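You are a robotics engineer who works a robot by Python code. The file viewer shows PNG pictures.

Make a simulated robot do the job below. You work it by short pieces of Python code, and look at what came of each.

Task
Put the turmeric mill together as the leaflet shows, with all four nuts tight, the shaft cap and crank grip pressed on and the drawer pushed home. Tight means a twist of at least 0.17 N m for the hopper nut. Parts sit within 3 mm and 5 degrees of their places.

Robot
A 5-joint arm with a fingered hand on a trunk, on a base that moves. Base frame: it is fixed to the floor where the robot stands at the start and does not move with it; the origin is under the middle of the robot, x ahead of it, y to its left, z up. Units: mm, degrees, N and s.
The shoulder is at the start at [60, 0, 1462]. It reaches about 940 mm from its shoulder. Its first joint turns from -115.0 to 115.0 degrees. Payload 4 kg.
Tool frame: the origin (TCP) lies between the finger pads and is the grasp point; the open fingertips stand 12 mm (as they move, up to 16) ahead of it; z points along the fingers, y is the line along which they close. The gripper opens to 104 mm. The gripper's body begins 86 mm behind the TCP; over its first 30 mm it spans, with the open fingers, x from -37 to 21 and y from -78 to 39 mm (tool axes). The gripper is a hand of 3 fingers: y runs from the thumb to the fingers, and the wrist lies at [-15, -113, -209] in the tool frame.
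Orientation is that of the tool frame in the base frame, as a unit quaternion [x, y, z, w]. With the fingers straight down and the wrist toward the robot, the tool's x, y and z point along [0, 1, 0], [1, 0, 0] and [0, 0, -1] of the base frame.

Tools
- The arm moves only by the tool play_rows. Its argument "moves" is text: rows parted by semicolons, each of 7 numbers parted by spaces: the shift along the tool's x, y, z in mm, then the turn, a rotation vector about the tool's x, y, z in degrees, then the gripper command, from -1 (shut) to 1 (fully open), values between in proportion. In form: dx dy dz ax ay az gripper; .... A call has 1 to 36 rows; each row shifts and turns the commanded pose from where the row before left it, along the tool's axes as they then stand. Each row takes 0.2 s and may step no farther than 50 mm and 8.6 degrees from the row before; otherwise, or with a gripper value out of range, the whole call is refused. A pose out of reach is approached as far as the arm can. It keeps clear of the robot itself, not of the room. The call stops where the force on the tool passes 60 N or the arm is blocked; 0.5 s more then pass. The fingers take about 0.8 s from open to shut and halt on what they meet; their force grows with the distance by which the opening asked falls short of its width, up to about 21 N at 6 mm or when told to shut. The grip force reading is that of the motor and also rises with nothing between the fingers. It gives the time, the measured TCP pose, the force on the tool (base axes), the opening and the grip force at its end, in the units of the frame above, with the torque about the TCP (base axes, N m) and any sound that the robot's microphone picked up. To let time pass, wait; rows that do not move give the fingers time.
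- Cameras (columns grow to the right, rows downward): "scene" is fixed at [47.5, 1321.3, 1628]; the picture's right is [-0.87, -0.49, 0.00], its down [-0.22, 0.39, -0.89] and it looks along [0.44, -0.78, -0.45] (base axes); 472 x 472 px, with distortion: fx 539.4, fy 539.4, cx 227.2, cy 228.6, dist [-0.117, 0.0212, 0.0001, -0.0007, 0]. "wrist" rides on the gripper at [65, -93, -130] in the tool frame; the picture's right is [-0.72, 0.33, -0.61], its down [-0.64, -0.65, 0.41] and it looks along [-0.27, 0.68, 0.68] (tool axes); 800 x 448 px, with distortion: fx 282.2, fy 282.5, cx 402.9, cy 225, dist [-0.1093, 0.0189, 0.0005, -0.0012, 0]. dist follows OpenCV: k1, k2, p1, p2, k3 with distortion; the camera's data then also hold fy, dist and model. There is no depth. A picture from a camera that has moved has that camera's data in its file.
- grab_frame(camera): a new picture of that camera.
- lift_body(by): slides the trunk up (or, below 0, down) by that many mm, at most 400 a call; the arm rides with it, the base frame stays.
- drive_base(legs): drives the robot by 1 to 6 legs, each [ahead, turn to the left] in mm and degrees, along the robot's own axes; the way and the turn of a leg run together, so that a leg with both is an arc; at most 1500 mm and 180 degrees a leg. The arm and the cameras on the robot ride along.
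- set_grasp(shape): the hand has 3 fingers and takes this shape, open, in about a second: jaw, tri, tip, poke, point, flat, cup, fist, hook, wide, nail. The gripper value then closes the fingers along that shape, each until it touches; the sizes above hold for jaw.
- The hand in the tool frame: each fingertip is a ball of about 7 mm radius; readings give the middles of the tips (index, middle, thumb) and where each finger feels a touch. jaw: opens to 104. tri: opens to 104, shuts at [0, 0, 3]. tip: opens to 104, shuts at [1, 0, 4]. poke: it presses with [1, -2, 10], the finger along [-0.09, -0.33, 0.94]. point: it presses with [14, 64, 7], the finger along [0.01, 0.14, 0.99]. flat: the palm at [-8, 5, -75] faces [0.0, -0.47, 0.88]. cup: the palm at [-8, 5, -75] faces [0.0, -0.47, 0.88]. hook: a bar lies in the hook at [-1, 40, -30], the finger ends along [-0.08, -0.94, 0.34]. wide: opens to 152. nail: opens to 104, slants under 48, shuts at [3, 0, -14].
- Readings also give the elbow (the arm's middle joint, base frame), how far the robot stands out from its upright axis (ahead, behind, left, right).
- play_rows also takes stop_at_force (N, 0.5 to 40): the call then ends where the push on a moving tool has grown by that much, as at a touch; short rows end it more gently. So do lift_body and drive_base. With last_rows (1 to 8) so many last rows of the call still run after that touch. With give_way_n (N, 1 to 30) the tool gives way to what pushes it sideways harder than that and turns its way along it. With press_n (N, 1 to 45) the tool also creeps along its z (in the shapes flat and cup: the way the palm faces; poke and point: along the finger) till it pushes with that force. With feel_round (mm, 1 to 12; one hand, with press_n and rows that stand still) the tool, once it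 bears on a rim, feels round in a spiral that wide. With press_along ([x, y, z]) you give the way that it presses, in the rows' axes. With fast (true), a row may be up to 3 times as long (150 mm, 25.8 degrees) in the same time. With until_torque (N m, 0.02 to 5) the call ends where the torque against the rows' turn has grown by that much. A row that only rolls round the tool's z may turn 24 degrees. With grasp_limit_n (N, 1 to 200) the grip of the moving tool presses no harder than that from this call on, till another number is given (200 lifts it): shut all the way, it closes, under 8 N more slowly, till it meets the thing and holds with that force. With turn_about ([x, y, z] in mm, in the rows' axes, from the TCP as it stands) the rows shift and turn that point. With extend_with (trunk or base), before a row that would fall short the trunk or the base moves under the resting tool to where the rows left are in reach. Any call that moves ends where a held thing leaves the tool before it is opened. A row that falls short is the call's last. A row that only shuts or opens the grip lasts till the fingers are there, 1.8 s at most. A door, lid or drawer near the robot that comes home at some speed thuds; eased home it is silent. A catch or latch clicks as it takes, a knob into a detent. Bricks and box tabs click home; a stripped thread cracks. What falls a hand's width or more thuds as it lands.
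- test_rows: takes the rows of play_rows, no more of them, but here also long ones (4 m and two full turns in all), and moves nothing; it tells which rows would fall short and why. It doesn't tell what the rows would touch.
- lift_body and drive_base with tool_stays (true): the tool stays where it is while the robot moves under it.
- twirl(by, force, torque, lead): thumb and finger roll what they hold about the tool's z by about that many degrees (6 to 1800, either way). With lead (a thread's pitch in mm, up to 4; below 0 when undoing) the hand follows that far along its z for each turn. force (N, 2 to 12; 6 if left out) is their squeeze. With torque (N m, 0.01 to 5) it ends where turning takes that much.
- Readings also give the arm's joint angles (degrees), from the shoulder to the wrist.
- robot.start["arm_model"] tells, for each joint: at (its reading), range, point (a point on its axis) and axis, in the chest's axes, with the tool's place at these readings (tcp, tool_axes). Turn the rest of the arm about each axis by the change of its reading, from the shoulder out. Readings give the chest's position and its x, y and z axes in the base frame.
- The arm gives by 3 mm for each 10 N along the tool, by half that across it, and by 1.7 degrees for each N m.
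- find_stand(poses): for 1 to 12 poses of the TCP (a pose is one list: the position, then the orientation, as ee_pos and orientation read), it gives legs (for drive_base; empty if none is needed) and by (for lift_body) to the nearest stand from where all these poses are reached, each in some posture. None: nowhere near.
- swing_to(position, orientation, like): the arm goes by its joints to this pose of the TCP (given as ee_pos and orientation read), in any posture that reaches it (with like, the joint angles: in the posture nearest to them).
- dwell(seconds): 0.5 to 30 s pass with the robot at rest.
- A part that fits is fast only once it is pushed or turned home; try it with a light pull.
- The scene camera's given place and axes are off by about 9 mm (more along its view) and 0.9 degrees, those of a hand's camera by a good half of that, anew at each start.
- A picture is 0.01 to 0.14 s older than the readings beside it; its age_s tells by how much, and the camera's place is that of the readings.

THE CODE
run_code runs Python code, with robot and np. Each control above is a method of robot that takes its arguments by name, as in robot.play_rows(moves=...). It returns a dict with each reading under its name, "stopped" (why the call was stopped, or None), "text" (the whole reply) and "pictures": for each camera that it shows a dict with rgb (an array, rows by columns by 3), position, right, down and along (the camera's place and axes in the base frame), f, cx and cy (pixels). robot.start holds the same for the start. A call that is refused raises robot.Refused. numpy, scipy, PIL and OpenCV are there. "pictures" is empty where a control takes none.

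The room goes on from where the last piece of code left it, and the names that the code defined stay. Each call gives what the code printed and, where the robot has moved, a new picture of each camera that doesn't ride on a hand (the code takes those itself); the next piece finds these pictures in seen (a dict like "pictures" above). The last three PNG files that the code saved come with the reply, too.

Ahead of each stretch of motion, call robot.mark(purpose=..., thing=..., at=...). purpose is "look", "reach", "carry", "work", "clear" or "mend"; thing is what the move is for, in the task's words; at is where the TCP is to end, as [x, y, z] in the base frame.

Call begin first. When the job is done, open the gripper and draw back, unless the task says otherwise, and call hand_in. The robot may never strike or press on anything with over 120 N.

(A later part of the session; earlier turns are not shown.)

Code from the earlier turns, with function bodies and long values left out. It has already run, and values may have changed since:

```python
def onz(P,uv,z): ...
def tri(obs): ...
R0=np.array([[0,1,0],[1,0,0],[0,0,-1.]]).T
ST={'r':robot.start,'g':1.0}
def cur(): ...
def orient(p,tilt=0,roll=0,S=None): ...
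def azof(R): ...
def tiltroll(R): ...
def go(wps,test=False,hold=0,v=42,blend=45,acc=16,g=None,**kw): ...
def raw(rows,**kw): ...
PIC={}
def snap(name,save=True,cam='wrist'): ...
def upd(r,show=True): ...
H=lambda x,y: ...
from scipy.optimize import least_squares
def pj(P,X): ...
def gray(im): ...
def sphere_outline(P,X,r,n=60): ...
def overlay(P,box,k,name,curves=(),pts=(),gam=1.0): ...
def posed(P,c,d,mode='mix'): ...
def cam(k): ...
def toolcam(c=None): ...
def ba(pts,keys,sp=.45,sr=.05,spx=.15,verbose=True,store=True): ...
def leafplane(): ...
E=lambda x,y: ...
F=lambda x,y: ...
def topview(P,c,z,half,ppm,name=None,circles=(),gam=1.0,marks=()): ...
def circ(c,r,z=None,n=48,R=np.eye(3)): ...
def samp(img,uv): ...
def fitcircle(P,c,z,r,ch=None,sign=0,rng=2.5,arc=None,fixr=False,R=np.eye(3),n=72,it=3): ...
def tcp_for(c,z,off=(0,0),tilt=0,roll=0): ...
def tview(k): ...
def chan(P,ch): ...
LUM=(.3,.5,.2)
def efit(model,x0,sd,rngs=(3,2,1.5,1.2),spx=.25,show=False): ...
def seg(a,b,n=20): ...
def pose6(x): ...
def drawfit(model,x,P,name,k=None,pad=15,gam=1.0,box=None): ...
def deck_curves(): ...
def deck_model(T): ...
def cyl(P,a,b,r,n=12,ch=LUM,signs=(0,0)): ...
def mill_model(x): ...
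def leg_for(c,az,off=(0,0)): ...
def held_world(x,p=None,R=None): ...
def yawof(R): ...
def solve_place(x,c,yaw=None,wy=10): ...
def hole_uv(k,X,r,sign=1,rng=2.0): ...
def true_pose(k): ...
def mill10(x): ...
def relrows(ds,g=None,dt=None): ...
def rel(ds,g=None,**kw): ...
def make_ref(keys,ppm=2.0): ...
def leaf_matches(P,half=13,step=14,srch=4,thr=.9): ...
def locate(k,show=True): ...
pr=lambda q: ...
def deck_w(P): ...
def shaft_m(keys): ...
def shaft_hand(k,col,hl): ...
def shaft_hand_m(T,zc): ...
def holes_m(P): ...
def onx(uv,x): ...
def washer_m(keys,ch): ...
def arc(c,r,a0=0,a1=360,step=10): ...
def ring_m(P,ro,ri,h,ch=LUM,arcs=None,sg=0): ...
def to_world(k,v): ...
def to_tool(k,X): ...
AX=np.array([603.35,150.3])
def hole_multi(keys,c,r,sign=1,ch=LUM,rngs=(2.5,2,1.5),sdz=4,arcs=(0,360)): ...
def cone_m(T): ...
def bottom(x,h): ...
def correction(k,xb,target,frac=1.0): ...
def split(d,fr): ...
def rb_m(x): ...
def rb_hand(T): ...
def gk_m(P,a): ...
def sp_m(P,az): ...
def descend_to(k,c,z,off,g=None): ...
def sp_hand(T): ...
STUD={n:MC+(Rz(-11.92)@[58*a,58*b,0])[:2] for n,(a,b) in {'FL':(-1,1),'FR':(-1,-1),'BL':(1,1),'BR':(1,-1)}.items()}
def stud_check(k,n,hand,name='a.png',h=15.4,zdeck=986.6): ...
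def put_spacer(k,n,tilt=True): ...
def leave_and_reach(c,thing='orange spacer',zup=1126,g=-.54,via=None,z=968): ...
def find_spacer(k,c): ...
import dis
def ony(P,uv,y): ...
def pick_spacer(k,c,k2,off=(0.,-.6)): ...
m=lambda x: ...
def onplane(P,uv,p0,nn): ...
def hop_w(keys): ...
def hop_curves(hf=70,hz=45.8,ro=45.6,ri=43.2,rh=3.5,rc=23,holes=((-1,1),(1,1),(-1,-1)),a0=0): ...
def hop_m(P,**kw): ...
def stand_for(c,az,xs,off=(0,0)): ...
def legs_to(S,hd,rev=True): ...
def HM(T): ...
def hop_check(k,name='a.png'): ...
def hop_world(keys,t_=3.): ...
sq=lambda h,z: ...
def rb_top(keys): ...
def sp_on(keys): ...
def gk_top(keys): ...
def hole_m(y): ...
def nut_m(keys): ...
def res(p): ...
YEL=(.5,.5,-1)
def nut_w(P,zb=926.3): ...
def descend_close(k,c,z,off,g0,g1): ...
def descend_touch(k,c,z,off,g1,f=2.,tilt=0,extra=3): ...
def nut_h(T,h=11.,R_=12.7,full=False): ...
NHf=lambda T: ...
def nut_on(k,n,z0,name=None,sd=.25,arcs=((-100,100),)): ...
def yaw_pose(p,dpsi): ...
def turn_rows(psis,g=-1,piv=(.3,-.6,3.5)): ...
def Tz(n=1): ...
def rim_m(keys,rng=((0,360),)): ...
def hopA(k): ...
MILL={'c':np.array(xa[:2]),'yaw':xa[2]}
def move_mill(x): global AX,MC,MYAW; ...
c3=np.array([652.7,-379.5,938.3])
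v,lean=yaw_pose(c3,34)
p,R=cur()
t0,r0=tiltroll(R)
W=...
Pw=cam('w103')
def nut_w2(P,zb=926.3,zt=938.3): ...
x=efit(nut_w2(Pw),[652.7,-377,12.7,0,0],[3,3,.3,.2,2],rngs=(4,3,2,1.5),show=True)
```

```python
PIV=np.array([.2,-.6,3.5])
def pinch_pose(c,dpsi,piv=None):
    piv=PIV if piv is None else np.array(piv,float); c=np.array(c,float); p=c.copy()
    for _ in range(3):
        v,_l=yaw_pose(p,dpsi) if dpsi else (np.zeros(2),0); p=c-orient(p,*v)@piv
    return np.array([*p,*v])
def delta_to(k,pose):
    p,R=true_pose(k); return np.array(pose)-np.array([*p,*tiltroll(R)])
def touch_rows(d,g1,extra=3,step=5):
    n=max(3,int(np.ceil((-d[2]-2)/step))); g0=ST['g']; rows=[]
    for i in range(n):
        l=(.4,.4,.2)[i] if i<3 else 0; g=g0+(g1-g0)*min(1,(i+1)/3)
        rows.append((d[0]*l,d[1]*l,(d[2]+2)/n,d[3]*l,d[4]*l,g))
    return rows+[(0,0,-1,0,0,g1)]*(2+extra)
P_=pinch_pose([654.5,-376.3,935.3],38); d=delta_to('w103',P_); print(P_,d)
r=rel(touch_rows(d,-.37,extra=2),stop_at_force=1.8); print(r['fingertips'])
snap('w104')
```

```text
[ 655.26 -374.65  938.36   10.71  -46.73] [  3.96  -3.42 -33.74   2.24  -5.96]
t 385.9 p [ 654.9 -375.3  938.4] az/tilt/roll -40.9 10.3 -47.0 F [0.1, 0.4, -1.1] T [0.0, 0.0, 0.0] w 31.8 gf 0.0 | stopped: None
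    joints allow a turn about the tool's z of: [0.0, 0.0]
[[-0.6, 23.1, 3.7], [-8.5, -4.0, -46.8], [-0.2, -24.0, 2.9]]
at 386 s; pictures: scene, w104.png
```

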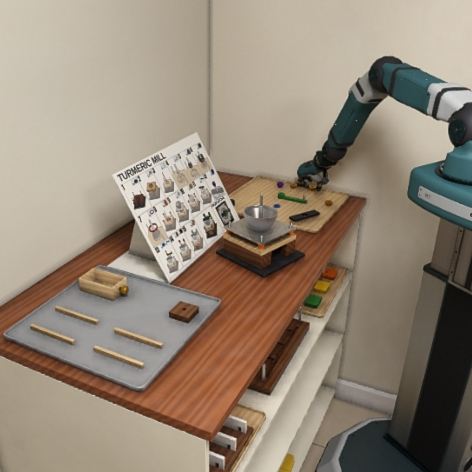

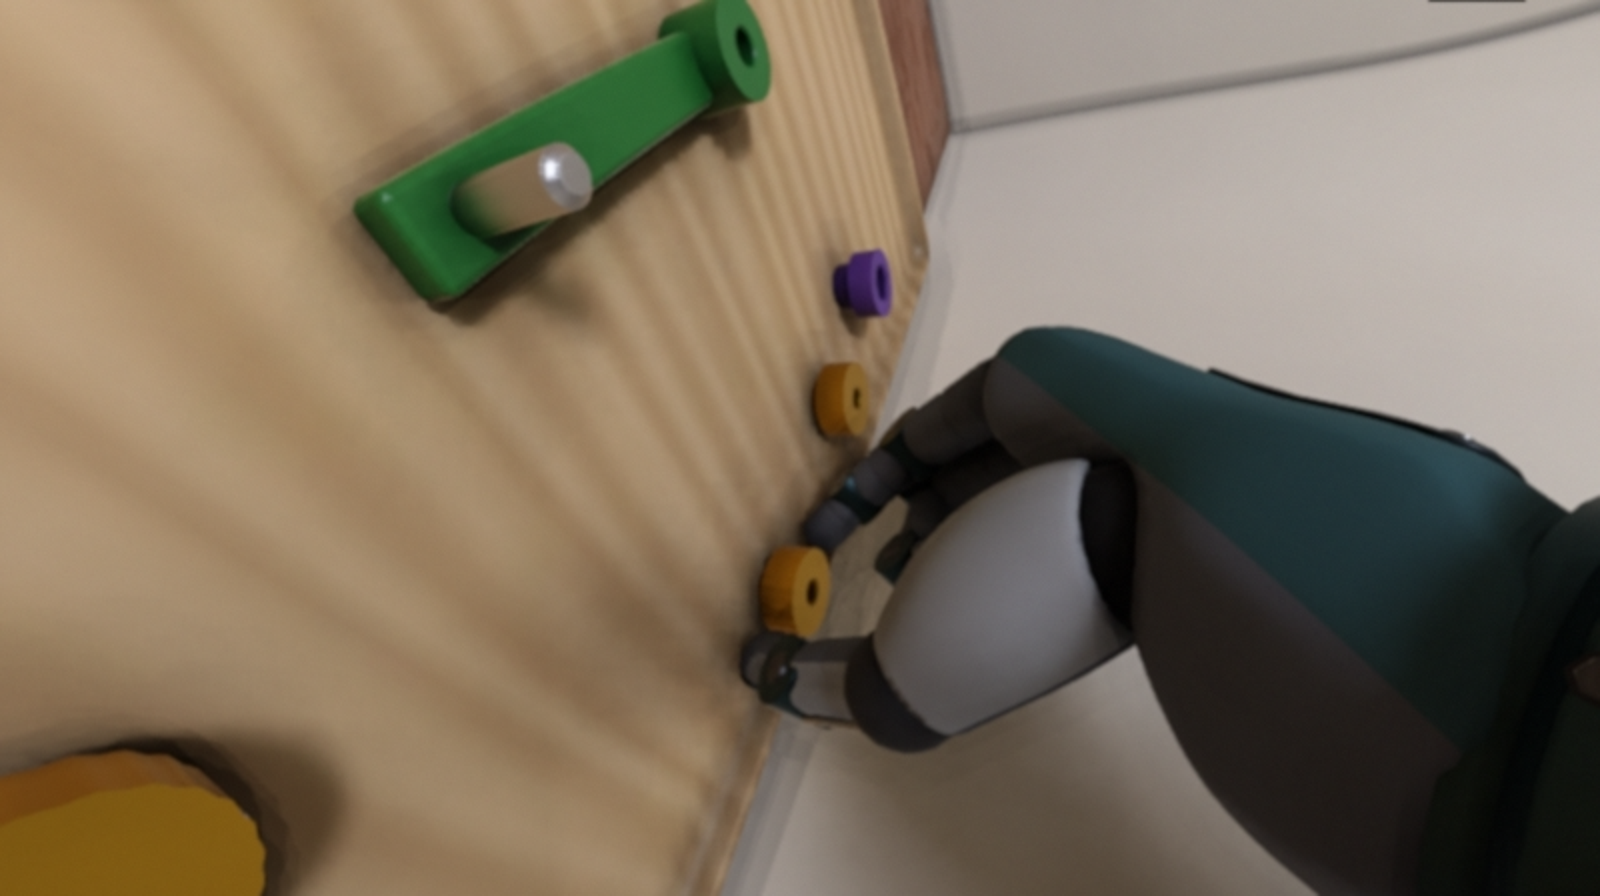

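```python
Pw=cam('w104')
def nut_w3(P):
    def m(x):
        c=np.array(x[:3]); a=np.degrees(np.arctan2(c[1]-P['position'][1],c[0]-P['position'][0]))
        return [(P,arc(c,x[3],a-85,a+85,10),-1,YEL),(P,arc(c-[0,0,x[4]],x[3],a+95,a+265,10),-1,YEL)]+cyl(P,c-[0,0,x[4]-1],c-[0,0,1],x[3],5,YEL)
    return m
for y0 in (-376.5,-378.5):
    x=efit(nut_w3(Pw),[654.5,y0,939,12.4,10],[3,.05,3,1,2],rngs=(3,2,1.5),show=True)
drawfit(nut_w3(Pw),x,PIC['w104'],'a.png',pad=25,gam=.7)
print(tri([(Pw,H(813,592)),(cam('w103'),(364,289.2))]),tri([(Pw,H(813,592)),(cam('w103'),(364,289.2)),(cam('w87'),(472.3,437.3)),(cam('w88'),H(1043,885))]))
print('n2',tri([(Pw,H(857,398)),(cam('w103'),H(767,399))]),'n4',tri([(cam('w103'),H(75,868)),(cam('w69'),H(1184,876))]))
print('pin',tri([(Pw,H(566,178)),(cam('w103'),H(387,298))]),'hub',tri([(Pw,H(745,45)),(cam('w103'),H(592,113)),(cam('w87'),H(608,729)),(cam('w88'),H(676,720))]))
p,R=true_pose('w104'); print(p,p+R@PIV, [p+R@np.array(t) for t in ST['r']['fingertips']])
```

```text
fit [653.69, -376.5, 939.24, 12.48, 9.81] sd [0.06, 0.05, 0.07, 0.05, 0.11] med 0.21 n 45/46
fit [654.8, -378.5, 938.21, 12.67, 9.97] sd [0.06, 0.05, 0.07, 0.05, 0.12] med 0.20 n 45/46
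(array([ 655.02, -378.72,  938.24]), [0.1, 0.1]) (array([ 653.87, -376.88,  939.99]), [0.7, 0.3, 0.1, 0.8])
n2 (array([ 722.48, -362.26,  938.1 ]), [0.0, 0.0]) n4 (array([ 557.02, -275.66,  939.08]), [0.1, 0.1])
pin (array([ 637.73, -253.19,  951.56]), [0.2, 0.2]) hub (array([ 719.73, -252.76,  942.04]), [0.8, 0.5, 0.1, 0.4])
[ 655.18 -374.89  937.55] [ 654.41 -376.53  934.49] [array([ 677.94, -379.46,  934.6 ]), array([ 653.11, -356.68,  981.63]), array([ 631.11, -374.42,  935.36])]
at 386 s; pictures: a.png
```

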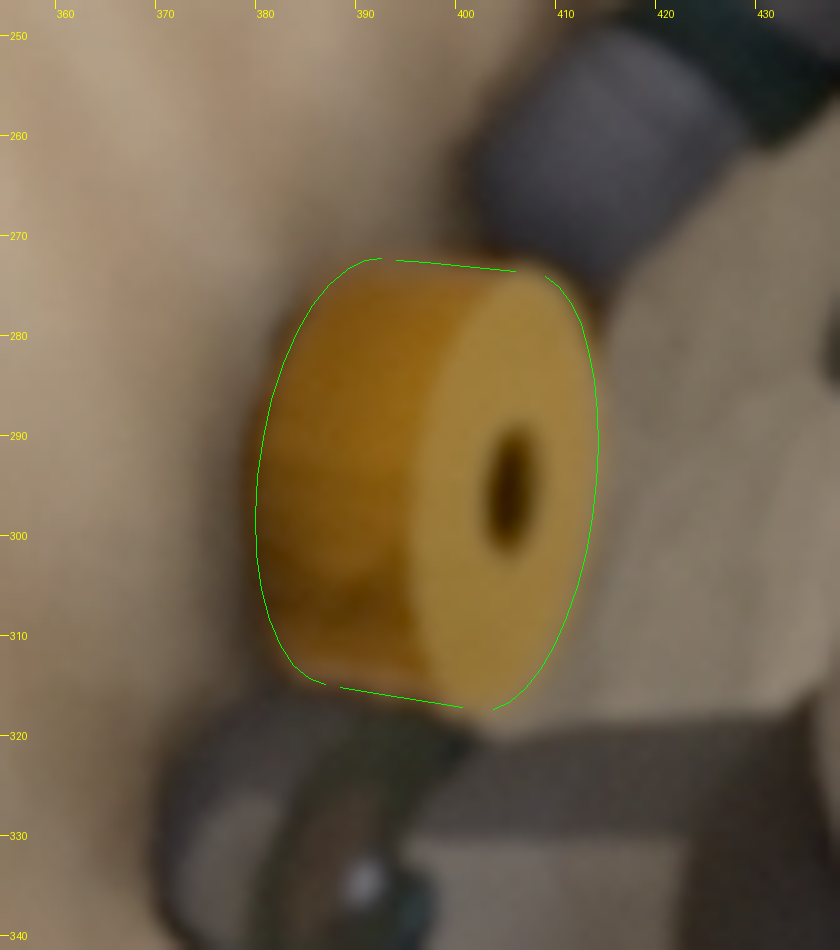

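```python
r=raw([[0,0,0,0,0,0,-1]]*2,grasp_limit_n=7)
robot.mark(purpose='carry',thing='nut',at=[*STUD['FL'],1027])
if 'touch' in r['text']:
    r=rel([(0,.7,2),(0,2,5),(0,5,10),(0,8,12),(0,6,8)])
snap('w105',save=False); T=tview('w105'); print(r['fingertips'])
def nut_hand(T,h=9.9,R_=12.5):
    def m(x):
        t,R=pose6([*x[:5],0]); Pl=dict(T); Pl['position']=R.T@(T['position']-t); L=lambda X:X@R.T+t
        a=np.degrees(np.arctan2(-Pl['position'][1],-Pl['position'][0]))
        return [(T,L(arc([0,0,0],R_,a-75,a+20,8)),-1,YEL),(T,L(arc([0,0,0],R_,a+60,a+85,8)),-1,YEL),(T,L(arc([0,0,-h],R_,a+100,a+200,8)),-1,YEL),(T,L(arc([0,0,0],3.5,0,360,20)),1,(.5,.5,0)),(T,L(arc([0,0,0],R_,a+110,a+200,8)),0,LUM)]
    return m
Rr_=R0@true_pose('w104')[1].T; up=Rr_@np.array([0,0,1.]); print(up, to_tool('w104',np.array([654,-377,939.])))
dis.dis(pose6)
```

```text
t 387.4 p [ 654.9 -375.3  938.3] az/tilt/roll -40.9 10.3 -47.0 F [0.4, -0.7, 0.1] T [0.02, -0.02, 0.0] w 20.5 gf 7.1 | stopped: None
    mean force: [0.0, 0.07, 0.3]
    touch: [[1.2, 10.9, 2.9], -, [-0.3, -13.4, 2.1]]
    joints allow a turn about the tool's z of: [0.0, 0.0]
t 388.8 p [ 655.2 -352.9  975.4] az/tilt/roll -39.6 10.6 -46.8 F [-0.2, -0.5, -0.5] T [0.02, -0.02, -0.01] w 20.5 gf 6.9 | stopped: None
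    touch: [[0.4, 10.5, 3.6], -, [-0.7, -12.8, 2.7]]
    joints allow a turn about the tool's z of: [0.0, 0.0]
[[0.6, 15.9, 4.4], [-7.7, -3.0, -59.3], [0.5, -19.7, 3.9]]
[-0.01 -0.54  0.84] [-1.   -2.64  0.03]
 32           RESUME                   0
              LOAD_GLOBAL              0 (np)
              LOAD_ATTR                3 (array + NULL|self)
              LOAD_FAST                0 (x)
              LOAD_CONST               0 (None)
              LOAD_CONST               1 (3)
              BINARY_SLICE
              CALL                     1
              LOAD_GLOBAL              4 (Rot)
              LOAD_ATTR                7 (from_rotvec + NULL|self)
              LOAD_GLOBAL              0 (np)
              LOAD_ATTR                9 (radians + NULL|self)
              LOAD_FAST                0 (x)
              LOAD_CONST               1 (3)
              BINARY_SUBSCR
              LOAD_FAST                0 (x)
              LOAD_CONST               2 (4)
              BINARY_SUBSCR
              LOAD_CONST               3 (0)
              BUILD_LIST               3
              CALL                     1
              CALL                     1
              LOAD_ATTR               11 (as_matrix + NULL|self)
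              CALL                     0
              LOAD_GLOBAL             13 (Rz + NULL)
              LOAD_FAST                0 (x)
              LOAD_CONST               4 (5)
              BINARY_SUBSCR
              CALL                     1
              BINARY_OP                4 (@)
              BUILD_TUPLE              2
              RETURN_VALUE
at 389 s; pictures: scene
```

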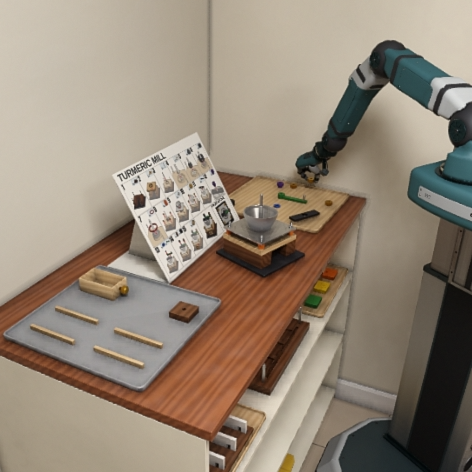

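```python
NH=efit(nut_hand(T),[-1.2,-2.6,0.,32.7,0],[.5,1,.5,3,2],rngs=(3,2,1.5),show=True)
drawfit(nut_hand(T),NH,PIC['w105'],'a.png',pad=20,gam=.7)
n='FL'; b=bottom(NH,12); 
def place_pose(xb,c,guess):
    """TCP, tilt, roll that put the held point xb[:3] at c with the held thing level"""
    up=pose6([*xb[:5],0])[1][:,2]
    def f(v):
        R=orient(v[:3],v[3],v[4])@R0.T; return [*(v[:3]+R@np.array(xb[:3])-c),*(100*(R@up)[:2])]
    return least_squares(f,[*c,*guess]).x
v=place_pose([*b,*NH[3:5]],np.array([*STUD[n],1027]),(10,-46)); print(v, R0)
R=orient(v[:3],v[3],v[4]); print('pinch az',np.degrees(np.arctan2(R[1,1],R[0,1])),'cam',v[:3]+R@np.array([65,-93,-130]),'wrist',v[:3]+R@np.array([-15,-113,-209]),'axis in tool',[R.T@(np.array([*AX,z])-v[:3]) for z in (1053,1101)])
```

```text
fit [-1.14, -2.64, 0.1, 31.66, -0.7] sd [0.25, 0.18, 0.34, 0.25, 0.4] med 0.13 n 58/60
[ 566.62  217.65 1037.52    9.63  -46.22] [[ 0.  1.  0.]
 [ 1.  0.  0.]
 [ 0.  0. -1.]]
pinch az 51.31035466209401 cam [ 412.61  223.   1115.13] wrist [ 421.68  191.74 1224.59] axis in tool [array([-74.72, -32.72,  28.34]), array([-99.92, -33.28, -12.52])]
at 389 s; pictures: a.png
```

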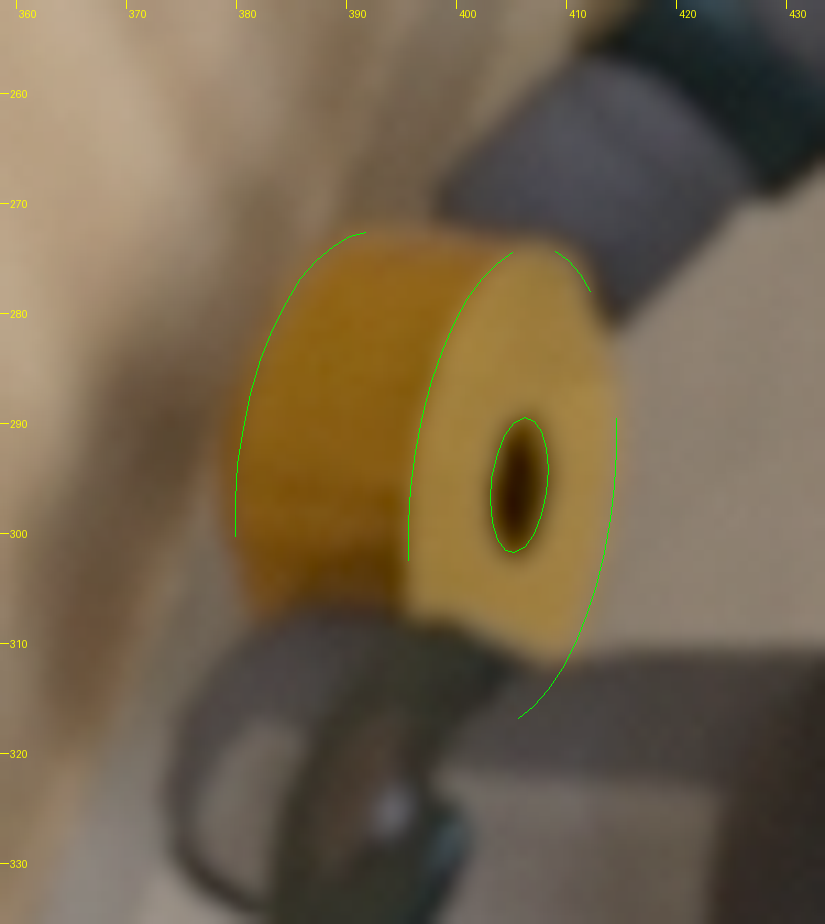

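```python
p,R=cur(); t0,r0=tiltroll(R)
W=[(p[0]-25,p[1]+70,1035,v[3],v[4]),(535,20,1082,v[3],v[4]),(540,190,1082,v[3],v[4]),(v[0]-2,v[1],1062,v[3],v[4]),tuple(v)]
go(W,v=44,acc=12,blend=25,test=True)
r=go(W,v=44,acc=12,blend=25,hold=1); print(r['fingertips'])
snap('w106'); locate('w106'); T=tview('w106')
NH=efit(nut_hand(T),NH,[.5,1,.3,3,2],rngs=(3,2,1.5),show=True)
stud_check('w106',n,nut_hand(T)(NH),zdeck=1007.3)
```

```text
19 rows: every row is in reach
fingertips at the last pose, as now bent (base frame): [[576.0, 228.0, 1033.0], [544.0, 230.0, 1092.0], [554.0, 201.0, 1035.0]]
t 393.4 p [ 563.8  218.4 1037. ] az/tilt/roll 16.1 9.4 -46.3 F [-0.2, -0.8, -1.0] T [0.0, 0.05, 0.03] w 19.8 gf 6.7 | stopped: None
    touch: [[2.2, 11.9, 3.5], -, [-0.6, -12.9, 2.9]]
    joints allow a turn about the tool's z of: [0.0, 0.0]
[[0.6, 15.9, 4.4], [-7.7, -3.0, -59.3], [1.6, -17.0, 3.0]]
leaflet 100 med 0.05 d [0.34, -0.01, 0.23, -0.06, -0.02, 0.03] TCP [ 564.26  217.14 1036.62]
fit [-0.96, -2.16, -0.04, 32.97, -1.25] sd [0.19, 0.14, 0.26, 0.25, 0.39] med 0.24 n 55/60
at 393 s; pictures: scene, w106.png, a.png
```

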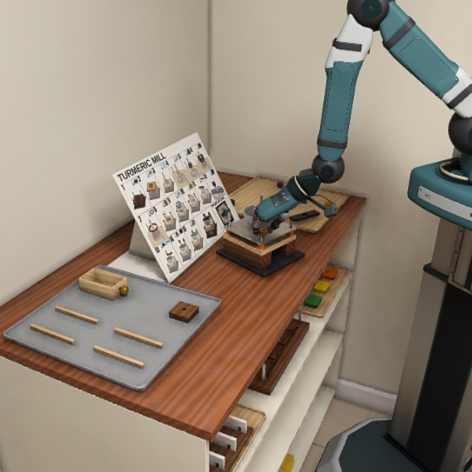

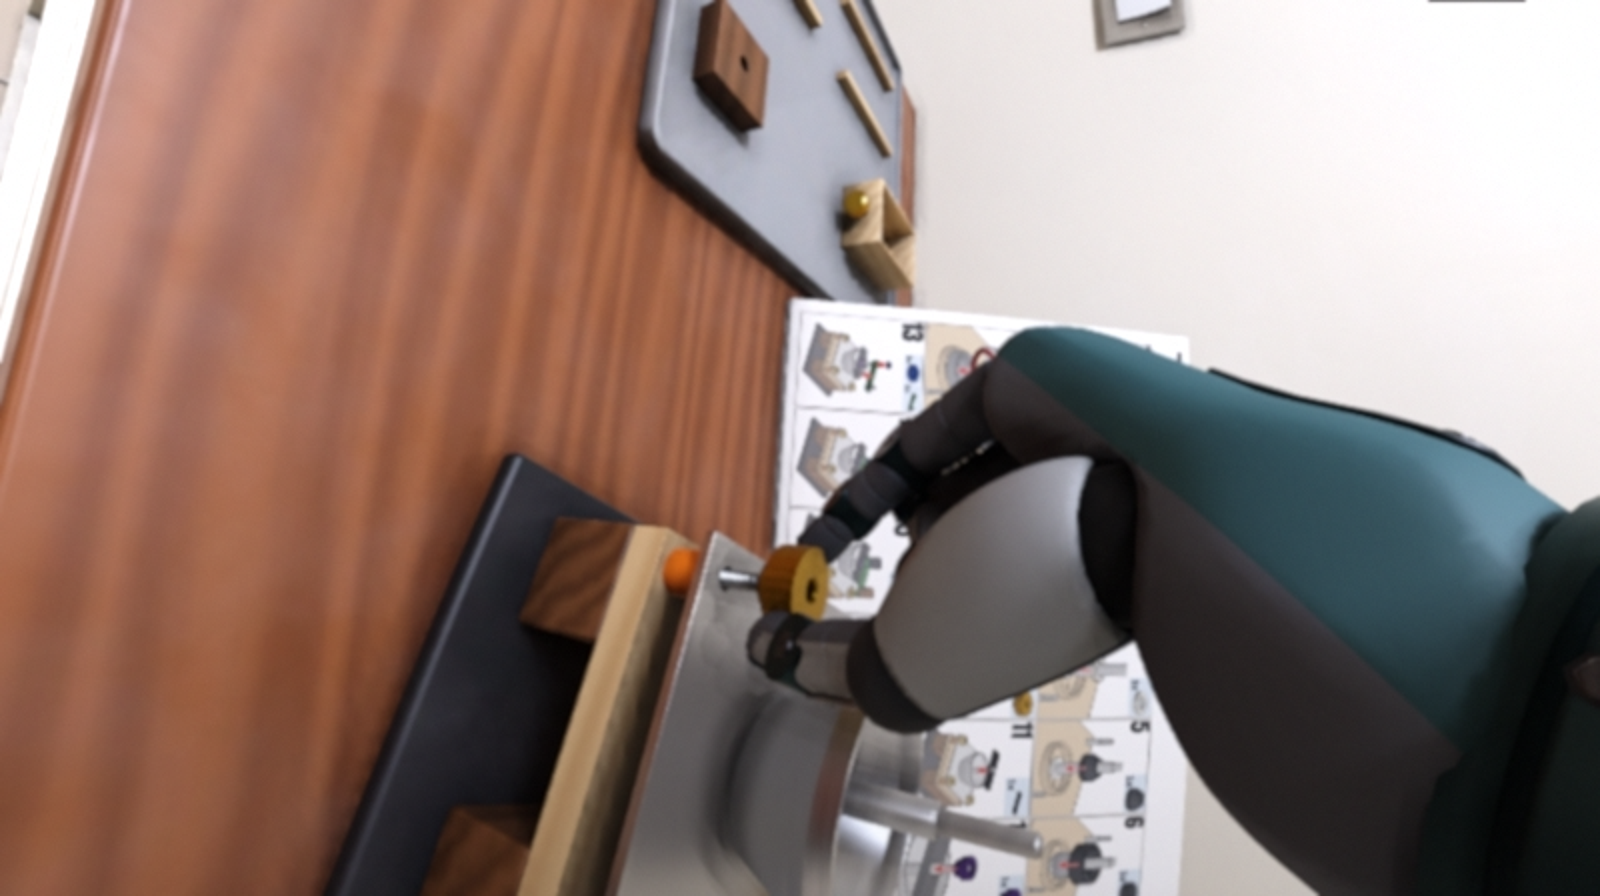

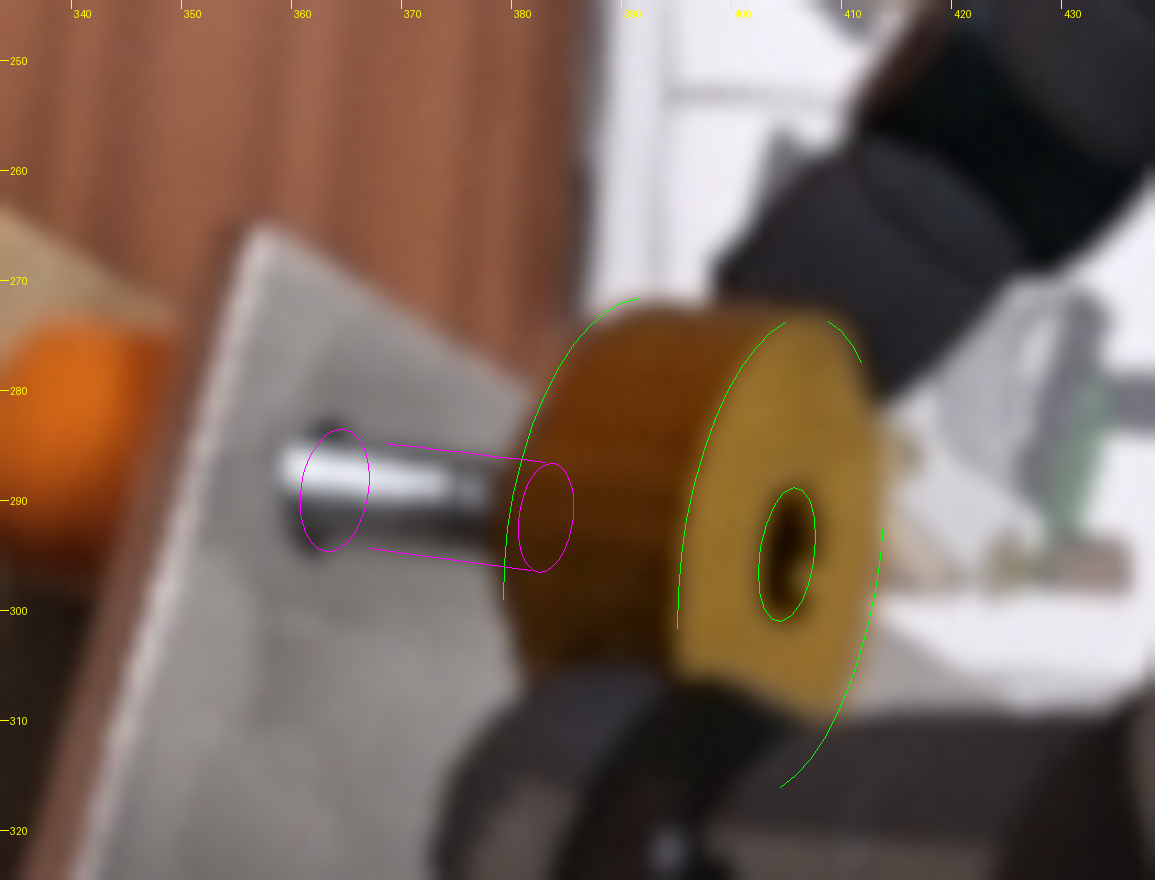

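```python
STUD['FL']=STUD['FL']+np.array([-.6,0])
b=bottom(NH,12); p,R=true_pose('w106'); t0,r0=tiltroll(R)
v=place_pose([*b,*NH[3:5]],np.array([*STUD[n],1023.5]),(10,-46)); d=delta_to('w106',v); print(d, to_world('w106',b))
r=rel(split(d,(.6,.4))+[(0,0,-1)]*3+[(0,0,-1.5)]*7,stop_at_force=2.2)
snap('w107',save=False); locate('w107'); T=tview('w107')
NH=efit(nut_hand(T),NH,[.5,1,.3,3,2],rngs=(3,2,1.5),show=True)
stud_check('w107',n,nut_hand(T)(NH),zdeck=1006.8); print(to_world('w107',NH[:3]),STUD[n])
```

```text
[ 1.89  0.11 -2.29  0.57 -1.79] [ 564.93  215.48 1025.74]
t 396.2 p [ 566.5  217.2 1022.2] az/tilt/roll 16.1 10.3 -48.1 F [-0.7, -1.5, 0.0] T [0.04, 0.01, 0.0] w 21.2 gf 6.8 | stopped: None
    touch: [[1.0, 11.8, 3.5], -, [-0.6, -13.1, 3.7]]
    joints allow a turn about the tool's z of: [0.0, 0.0]
leaflet 89 med 0.04 d [0.47, -0.06, -0.19, -0.01, 0.04, 0.01] TCP [ 566.92  217.27 1021.08]
fit [-0.58, -2.65, -0.01, 33.16, -1.38] sd [0.19, 0.14, 0.25, 0.24, 0.37] med 0.20 n 55/60
[ 568.35  215.48 1022.52] [567.04 215.4 ]
at 396 s; pictures: scene, a.png
```

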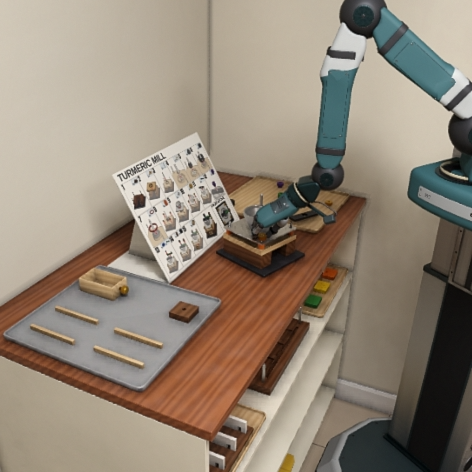

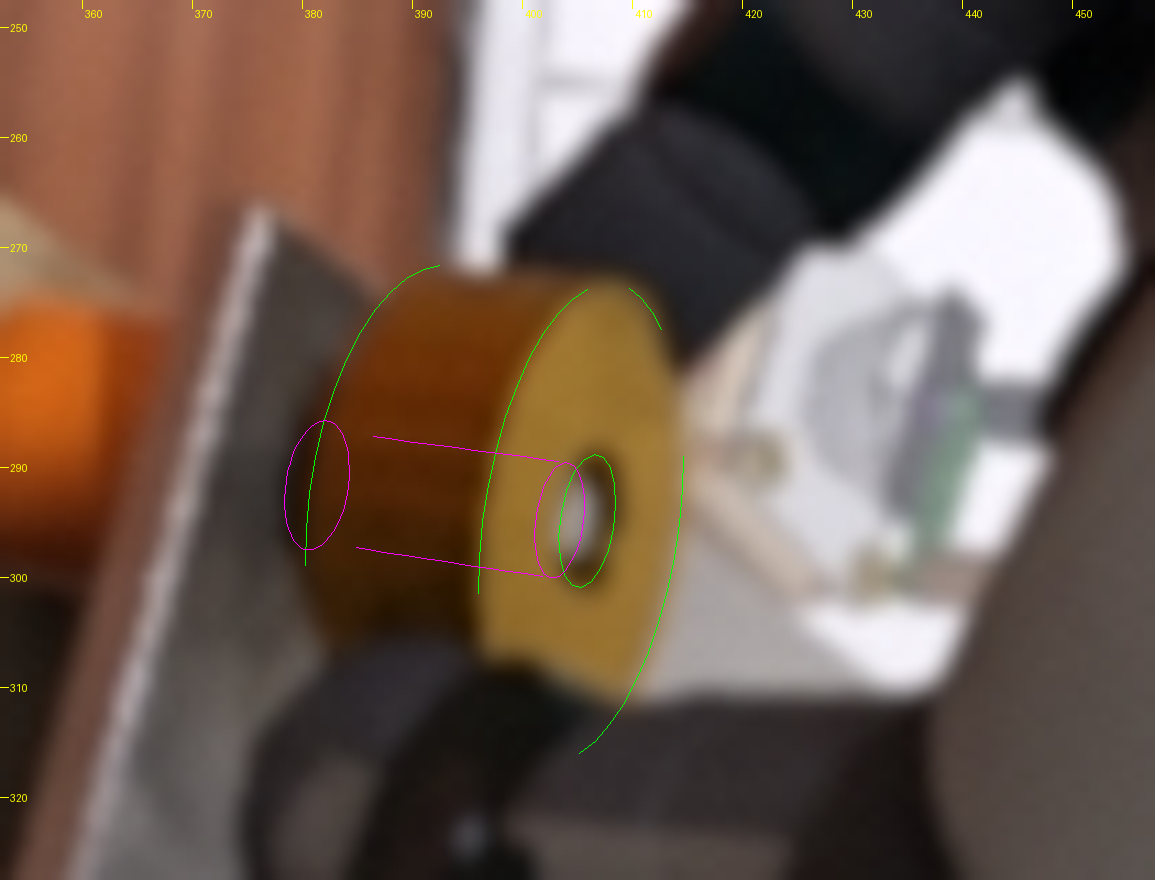

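```python
r=rel([(0,0,-1)]*3,stop_at_force=2.)
robot.mark(purpose='work',thing='nut',at=[*STUD[n],1019.5])
STUD['FL']=np.array([567.4,215.4])
def swing_rows(c0,c1,psi0,psi1,nn,g,k=None):
    p,R=cur(); now=np.array([*p,*tiltroll(R)]); off=np.zeros(5)
    if k: pt,Rt=true_pose(k); off=now-np.array([*pt,*tiltroll(Rt)])
    rows=[]; fr=(1-np.cos(np.linspace(0,np.pi,nn+1)[1:]))/2
    for f in fr:
        q=pinch_pose(np.array(c0)*(1-f)+np.array(c1)*f,psi0*(1-f)+psi1*f,(.1,-.7,3.5))+off
        rows.append((*(q-now),g)); now=q
    return rows
def psi_now():
    p,R=cur(); R0_=orient(p,0,0); return np.degrees(np.arctan2(R[1,1],R[0,1])-np.arctan2(R0_[1,1],R0_[0,1]))
snap('w108',save=False); locate('w108'); p,R=true_pose('w108'); c0=p+R@np.array([.1,-.7,3.5]); print(c0,psi_now())
rows=[(0,0,0,0,0,-.3)]*2+swing_rows(c0+[0,0,.5],[*STUD[n],1016.3],psi_now(),0,9,-.3,'w108')+[(0,0,0,0,0,-.38)]
r=rel(rows)
snap('w109'); locate('w109'); x=nut_on('w109',n,1020.7,'b.png',sd=.5); print(to_tool('w109',x[:3]))
```

```text
t 397.1 p [ 566.3  217.3 1021.9] az/tilt/roll 16.2 10.4 -48.0 F [2.1, -0.2, 0.2] T [0.0, -0.03, 0.02] w 21.2 gf 6.6 | stopped: stopped in row 2: the force on the tool changed by as much as was asked; the commanded pose now lies on the row's line, as far along as the tool got
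    touch: [[1.1, 12.6, 2.9], -, [-1.2, -13.0, 2.9]]
    joints allow a turn about the tool's z of: [0.0, 0.0]
    stopped in row 2: the force on the tool changed by as much as was asked; the commanded pose now lies on the row's line, as far along as the tool got
leaflet 88 med 0.04 d [0.47, -0.13, -0.23, -0.04, 0.03, 0.01] TCP [ 566.76  217.29 1020.76]
[ 567.75  215.58 1017.79] 40.396064581721134
Traceback (most recent call last):
  File "code162", line 16, in <module>
    r=rel(rows)
Refused: row 6 steps farther than a row can; nothing moved
at 397 s; pictures: scene
```

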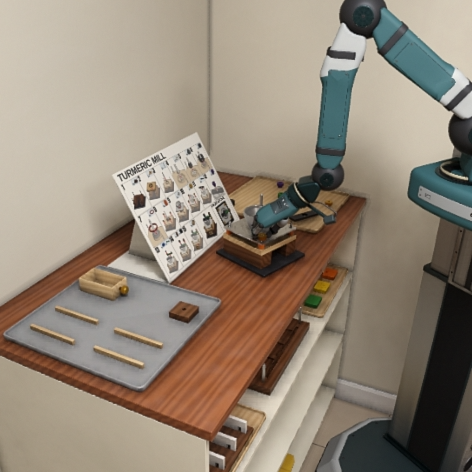

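```python
rows=[(0,0,0,0,0,-.3)]*2+swing_rows(c0+[0,0,.5],[*STUD[n],1016.6],psi_now(),0,12,-.3,'w108')+[(0,0,0,0,0,-.38)]
print(np.round(rows,1)[2:5])
r=rel(rows)
snap('w109'); locate('w109'); x=nut_on('w109',n,1021,'b.png',sd=.5); print(to_tool('w109',x[:3]))
```

```text
[[-0.  -0.   0.5  0.7  0.8 -0.3]
 [ 0.1 -0.1 -0.  -1.4  2.7 -0.3]
 [ 0.2 -0.1 -0.  -1.9  4.1 -0.3]]
t 401.7 p [ 566.1  215.5 1020.7] az/tilt/roll 12.0 -0.2 -0.2 F [0.6, 0.2, -0.3] T [0.0, -0.02, 0.0] w 31.4 gf 0.0 | stopped: None
    joints allow a turn about the tool's z of: [0.0, 0.0]
leaflet 254 med 0.03 d [0.75, -0.31, 0.14, 0.02, 0.04, 0.04] TCP [ 567.62  215.52 1020.11]
fit [567.46, 215.03, 1022.67, 12.14] sd [0.44, 0.22, 0.56, 0.09] med 0.12 n 25/26
[-0.26 -0.45  2.56]
at 402 s; pictures: scene, w109.png, b.png
```

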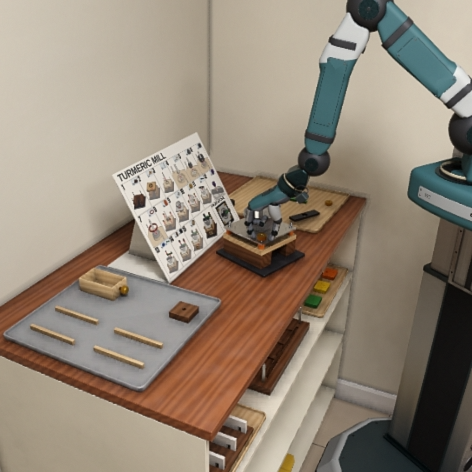

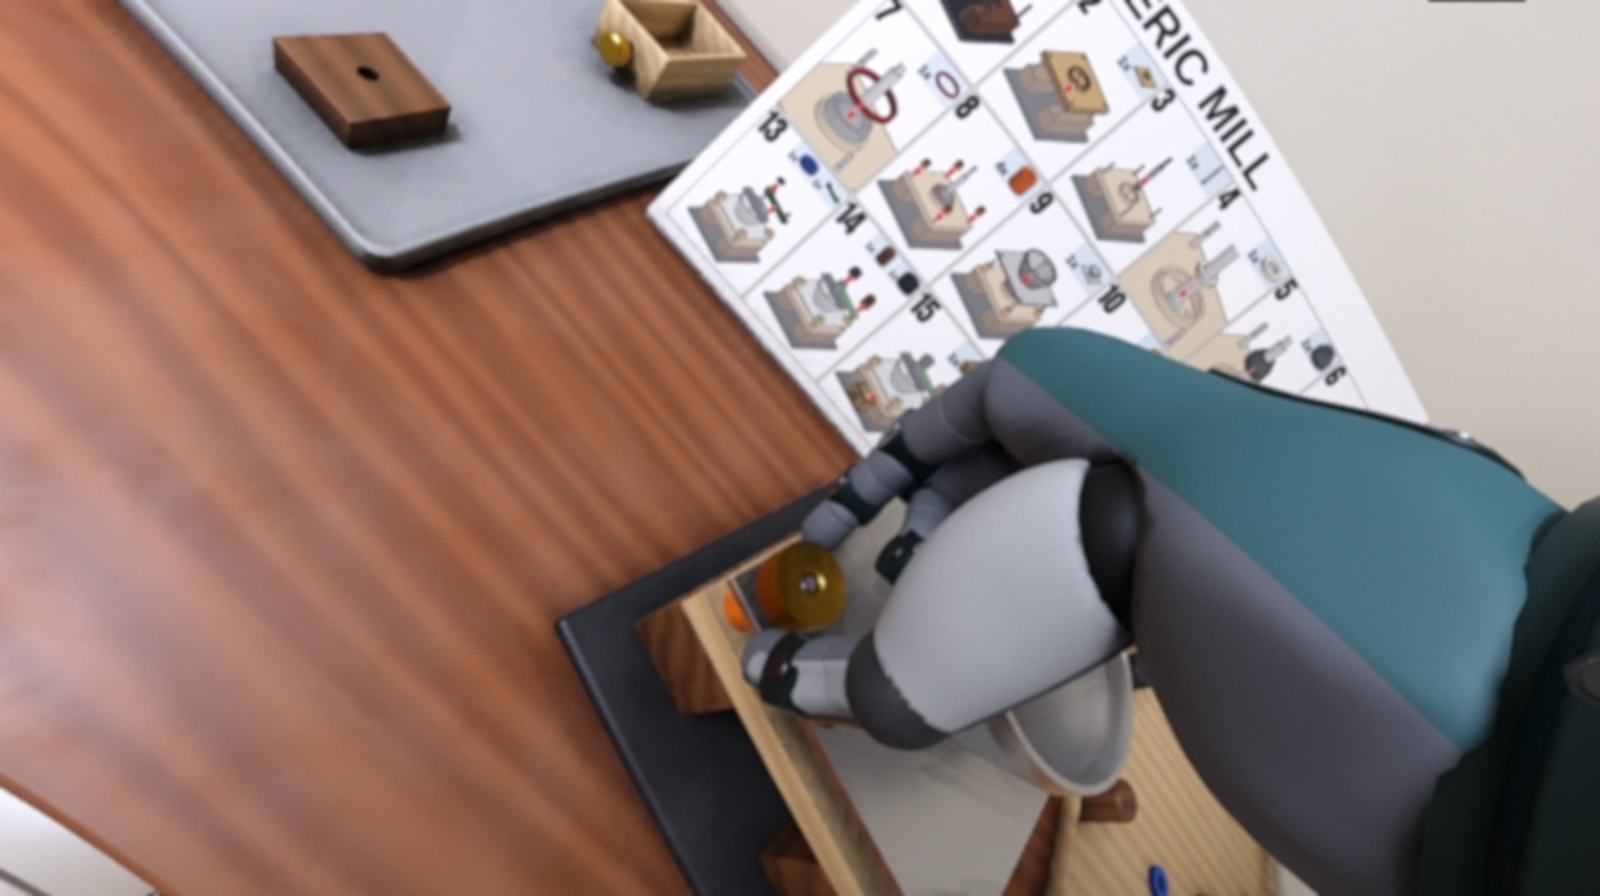

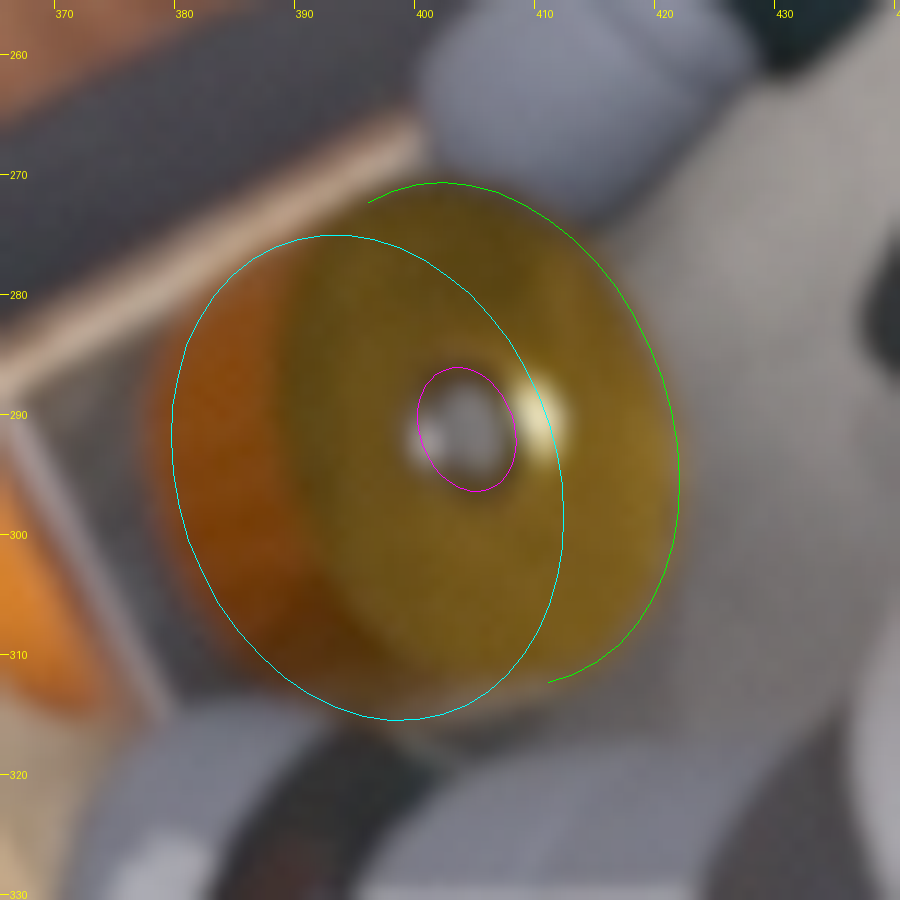

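```python
r=rel([(0,-.4,0)],grasp_limit_n=12)
r=upd(robot.twirl(by=1200,force=10,torque=0.1,lead=0.35)); print(r['text'])
snap('w110',save=False); locate('w110'); x=nut_on('w110',n,1019,'b.png',sd=.5); print(to_tool('w110',x[:3]))
```

```text
t 402.0 p [ 566.1  215.5 1020.7] az/tilt/roll 12.0 -0.2 -0.2 F [0.2, 1.3, -0.4] T [-0.02, 0.02, 0.01] w 32.1 gf 0.1 | stopped: None
    joints allow a turn about the tool's z of: [0.0, 0.0]
t 444.2 p [ 568.4  214.3 1018.9] az/tilt/roll 12.0 -0.2 -0.2 F [-0.2, 0.4, 0.0] T [-0.04, -0.01, 0.04] w 26.2 gf 0.0 | stopped: the twist at the wrist rose to the torque asked for
    mean force: [0.78, -0.26, -0.05]
    fingers rolled: 875.0
    strokes: 20
    stopped: the twist at the wrist rose to the torque asked for
time_s: 444.2
ee_pos: [568.4, 214.3, 1018.9]
orientation: [0.628, 0.778, -0.002, 0.0]
wrist_force: [-0.2, 0.4, 0.0]
mean force: [0.78, -0.26, -0.05]
torque: [-0.04, -0.01, 0.04]
width: 26.2
grasp_force: 0.0
shape: tip
fingertips: [[0.0, 20.5, 5.2], [-8.9, -3.8, -51.1], [1.4, -21.6, 2.7]]
joint angles: [50.5, 41.2, 0.0, 129.9, 0.0, -28.1, -0.3]
elbow: [373.0, 156.8, 1575.7]
trunk travel left (down, up): [-856.0, 134.0]
robot x, y, heading: [95.7, 49.7, 62.6]
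stands out: [403.0, 286.0, 326.0, 389.0]
chest position: [97.4, 52.9, 1343.0]
chest axes: [[0.4623, 0.8867, 0.0], [-0.8867, 0.4623, 0.0], [0.0, 0.0, 1.0]]
fingers rolled: 875.0
strokes: 20
stopped: the twist at the wrist rose to the torque asked for
leaflet 253 med 0.03 d [-0.39, 0.15, 0.53, -0.01, -0.03, 0.06] TCP [ 567.75  215.02 1019.34]
fit [567.36, 214.96, 1019.54, 12.31] sd [0.44, 0.22, 0.57, 0.1] med 0.12 n 26/26
[-0.39  0.02  0.21]
at 444 s; pictures: scene, b.png
```

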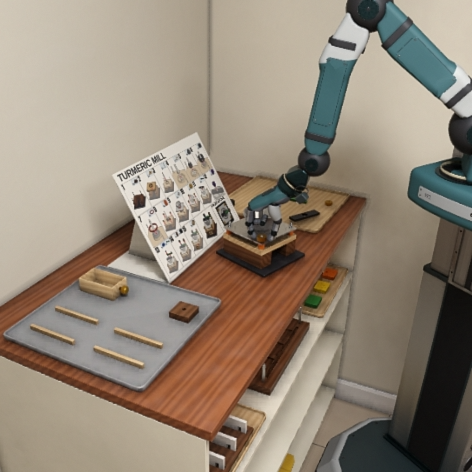

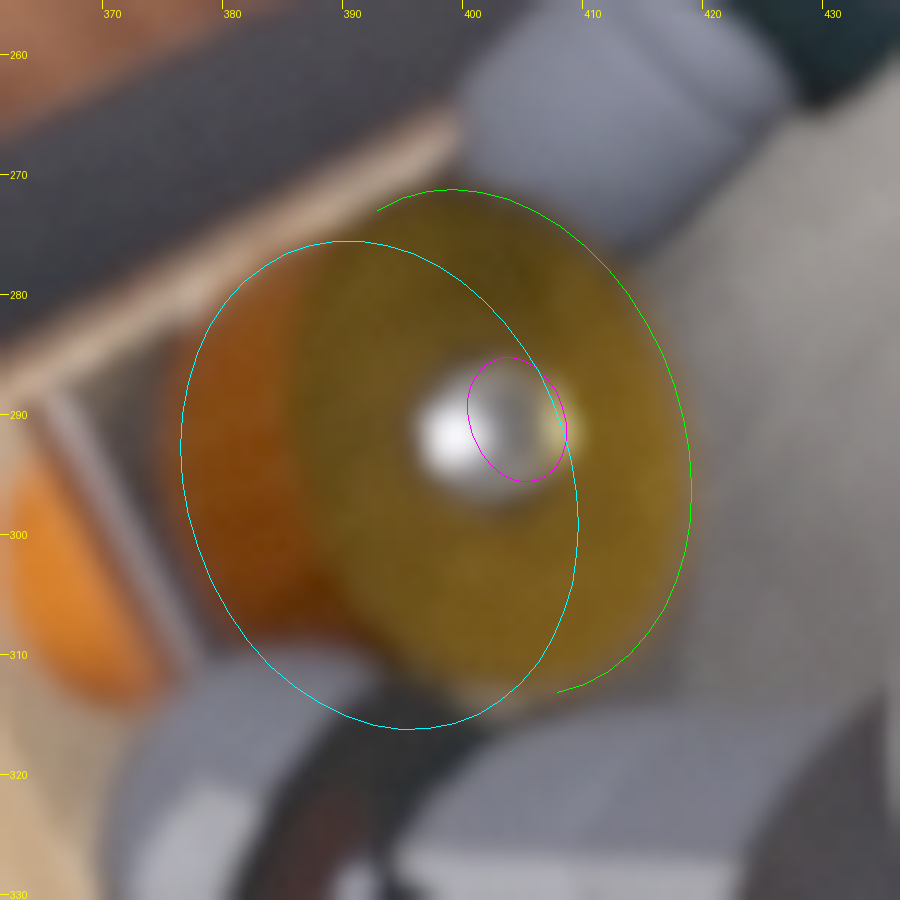

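```python
STUD['FL']=np.array([567.3,215.0]); ST['g']=-.4
p,R=true_pose('w110'); c0=p+R@np.array([.1,-.7,3.5])
r=rel(swing_rows(c0,[*STUD[n],1015.9],0,28,8,-.4,'w110')+[(0,0,0)])
snap('w111',save=False); locate('w111'); x=nut_on('w111',n,1019.3,'b.png',sd=.3)
p,R=true_pose('w111'); print('pinch',p+R@np.array([.1,-.7,3.5]),'nut in tool',R.T@(np.array([*STUD[n],1015.8])-p),psi_now(),r['fingertips'])
```

```text
t 446.3 p [ 567.   217.3 1019.8] az/tilt/roll 14.7 4.6 -32.6 F [0.2, -0.2, -0.2] T [-0.01, -0.03, -0.02] w 33.4 gf 0.1 | stopped: None
    joints allow a turn about the tool's z of: [0.0, 0.0]
leaflet 124 med 0.04 d [0.7, -0.34, -0.25, 0.0, 0.01, 0.04] TCP [ 567.57  216.2  1019.59]
fit [567.5, 215.9, 1019.86, 12.63] sd [0.29, 0.08, 0.22, 0.08] med 0.13 n 26/26
pinch [ 567.78  214.86 1016.29] nut in tool [ 0.66 -0.97  3.81] 27.961387831661476 [[0.1, 23.4, 3.5], [-9.2, -4.0, -48.3], [0.3, -22.7, 2.8]]
at 446 s; pictures: scene, b.png
```

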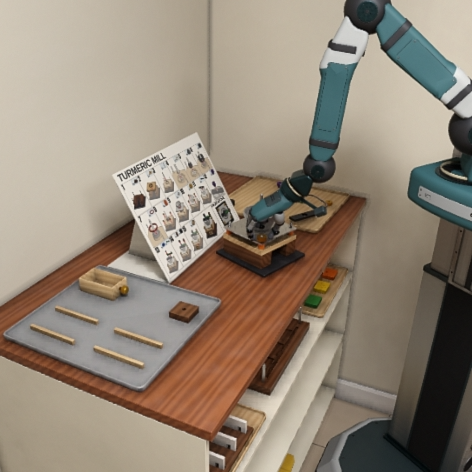

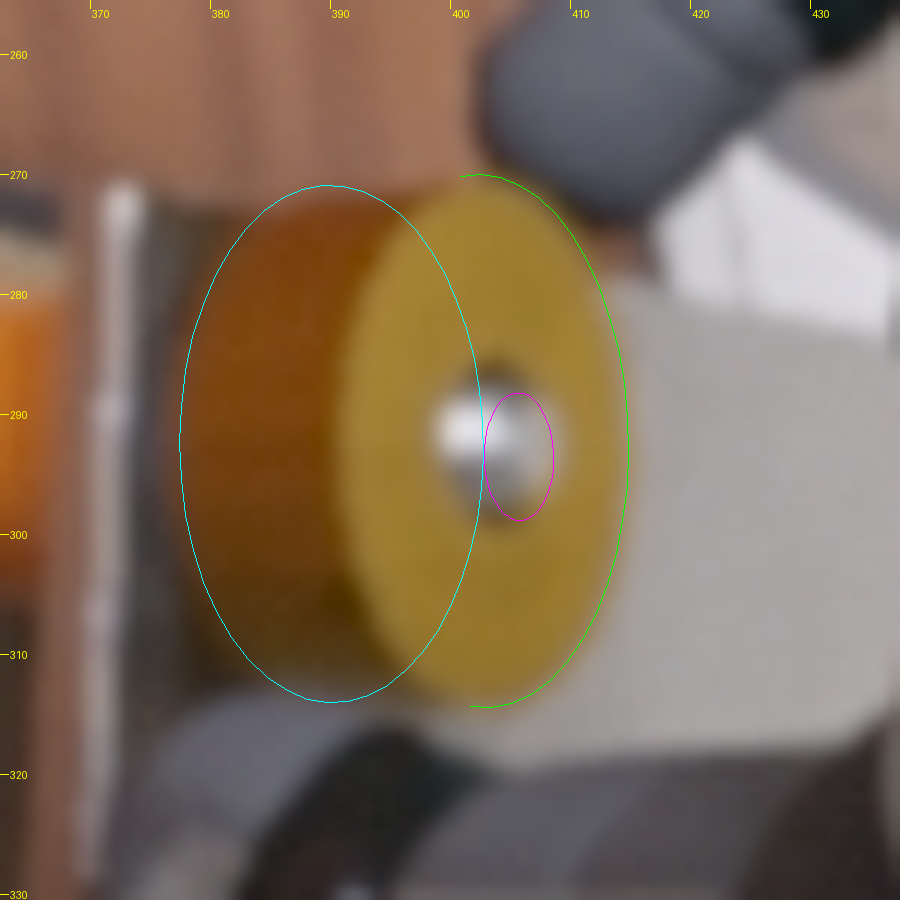

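```python
STUD['FL']=np.array([567.4,215.6])
r=rel([(-.4,.7,-.3,0,0,-.4),(0,0,0,0,0,-1),(0,0,0,0,0,-1)],grasp_limit_n=12)
if np.hypot(*r['wrist_force'][:2])<4:
    r=rel([(0,0,0)],grasp_limit_n=15.5)
    if np.hypot(*r['wrist_force'][:2])<4:
        a=psi_now(); r=rel(turn_rows([a-3,a-6,a-9,a-12,a-15],piv=(.1,-.7,3.5))+[(0,0,0)]*2,until_torque=.25,stop_at_force=6); print(r['fingertips'],psi_now())
```

```text
t 447.7 p [ 568.2  216.8 1018.4] az/tilt/roll 14.9 4.7 -32.3 F [0.2, -1.9, -0.2] T [-0.01, 0.05, -0.03] w 22.2 gf 11.7 | stopped: None
    mean force: [0.1, -0.14, -0.01]
    touch: [[0.4, 12.0, 2.8], -, [-0.1, -12.0, 1.8]]
    joints allow a turn about the tool's z of: [0.0, 0.0]
t 448.3 p [ 568.1  216.8 1018.4] az/tilt/roll 14.9 4.7 -32.3 F [-0.3, 0.1, 0.1] T [0.0, -0.01, -0.06] w 20.9 gf 15.4 | stopped: None
    mean force: [0.27, -0.2, 0.01]
    touch: [[0.1, 12.1, 2.3], -, [0.1, -11.2, 3.4]]
    joints allow a turn about the tool's z of: [0.0, 0.0]
t 449.9 p [ 568.5  217.2 1018.6] az/tilt/roll 13.5 0.7 -15.2 F [-0.8, 1.3, 0.0] T [0.03, -0.03, 0.11] w 20.0 gf 15.5 | stopped: None
    mean force: [-0.81, 1.59, -0.57]
    touch: [[0.0, 10.7, 3.3], -, [-1.8, -11.9, 1.7]]
    joints allow a turn about the tool's z of: [0.0, 0.0]
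[[1.5, 14.9, 2.4], [-7.8, -1.7, -59.8], [-1.9, -16.9, 2.6]] 13.472125064432966
at 450 s; pictures: scene
```

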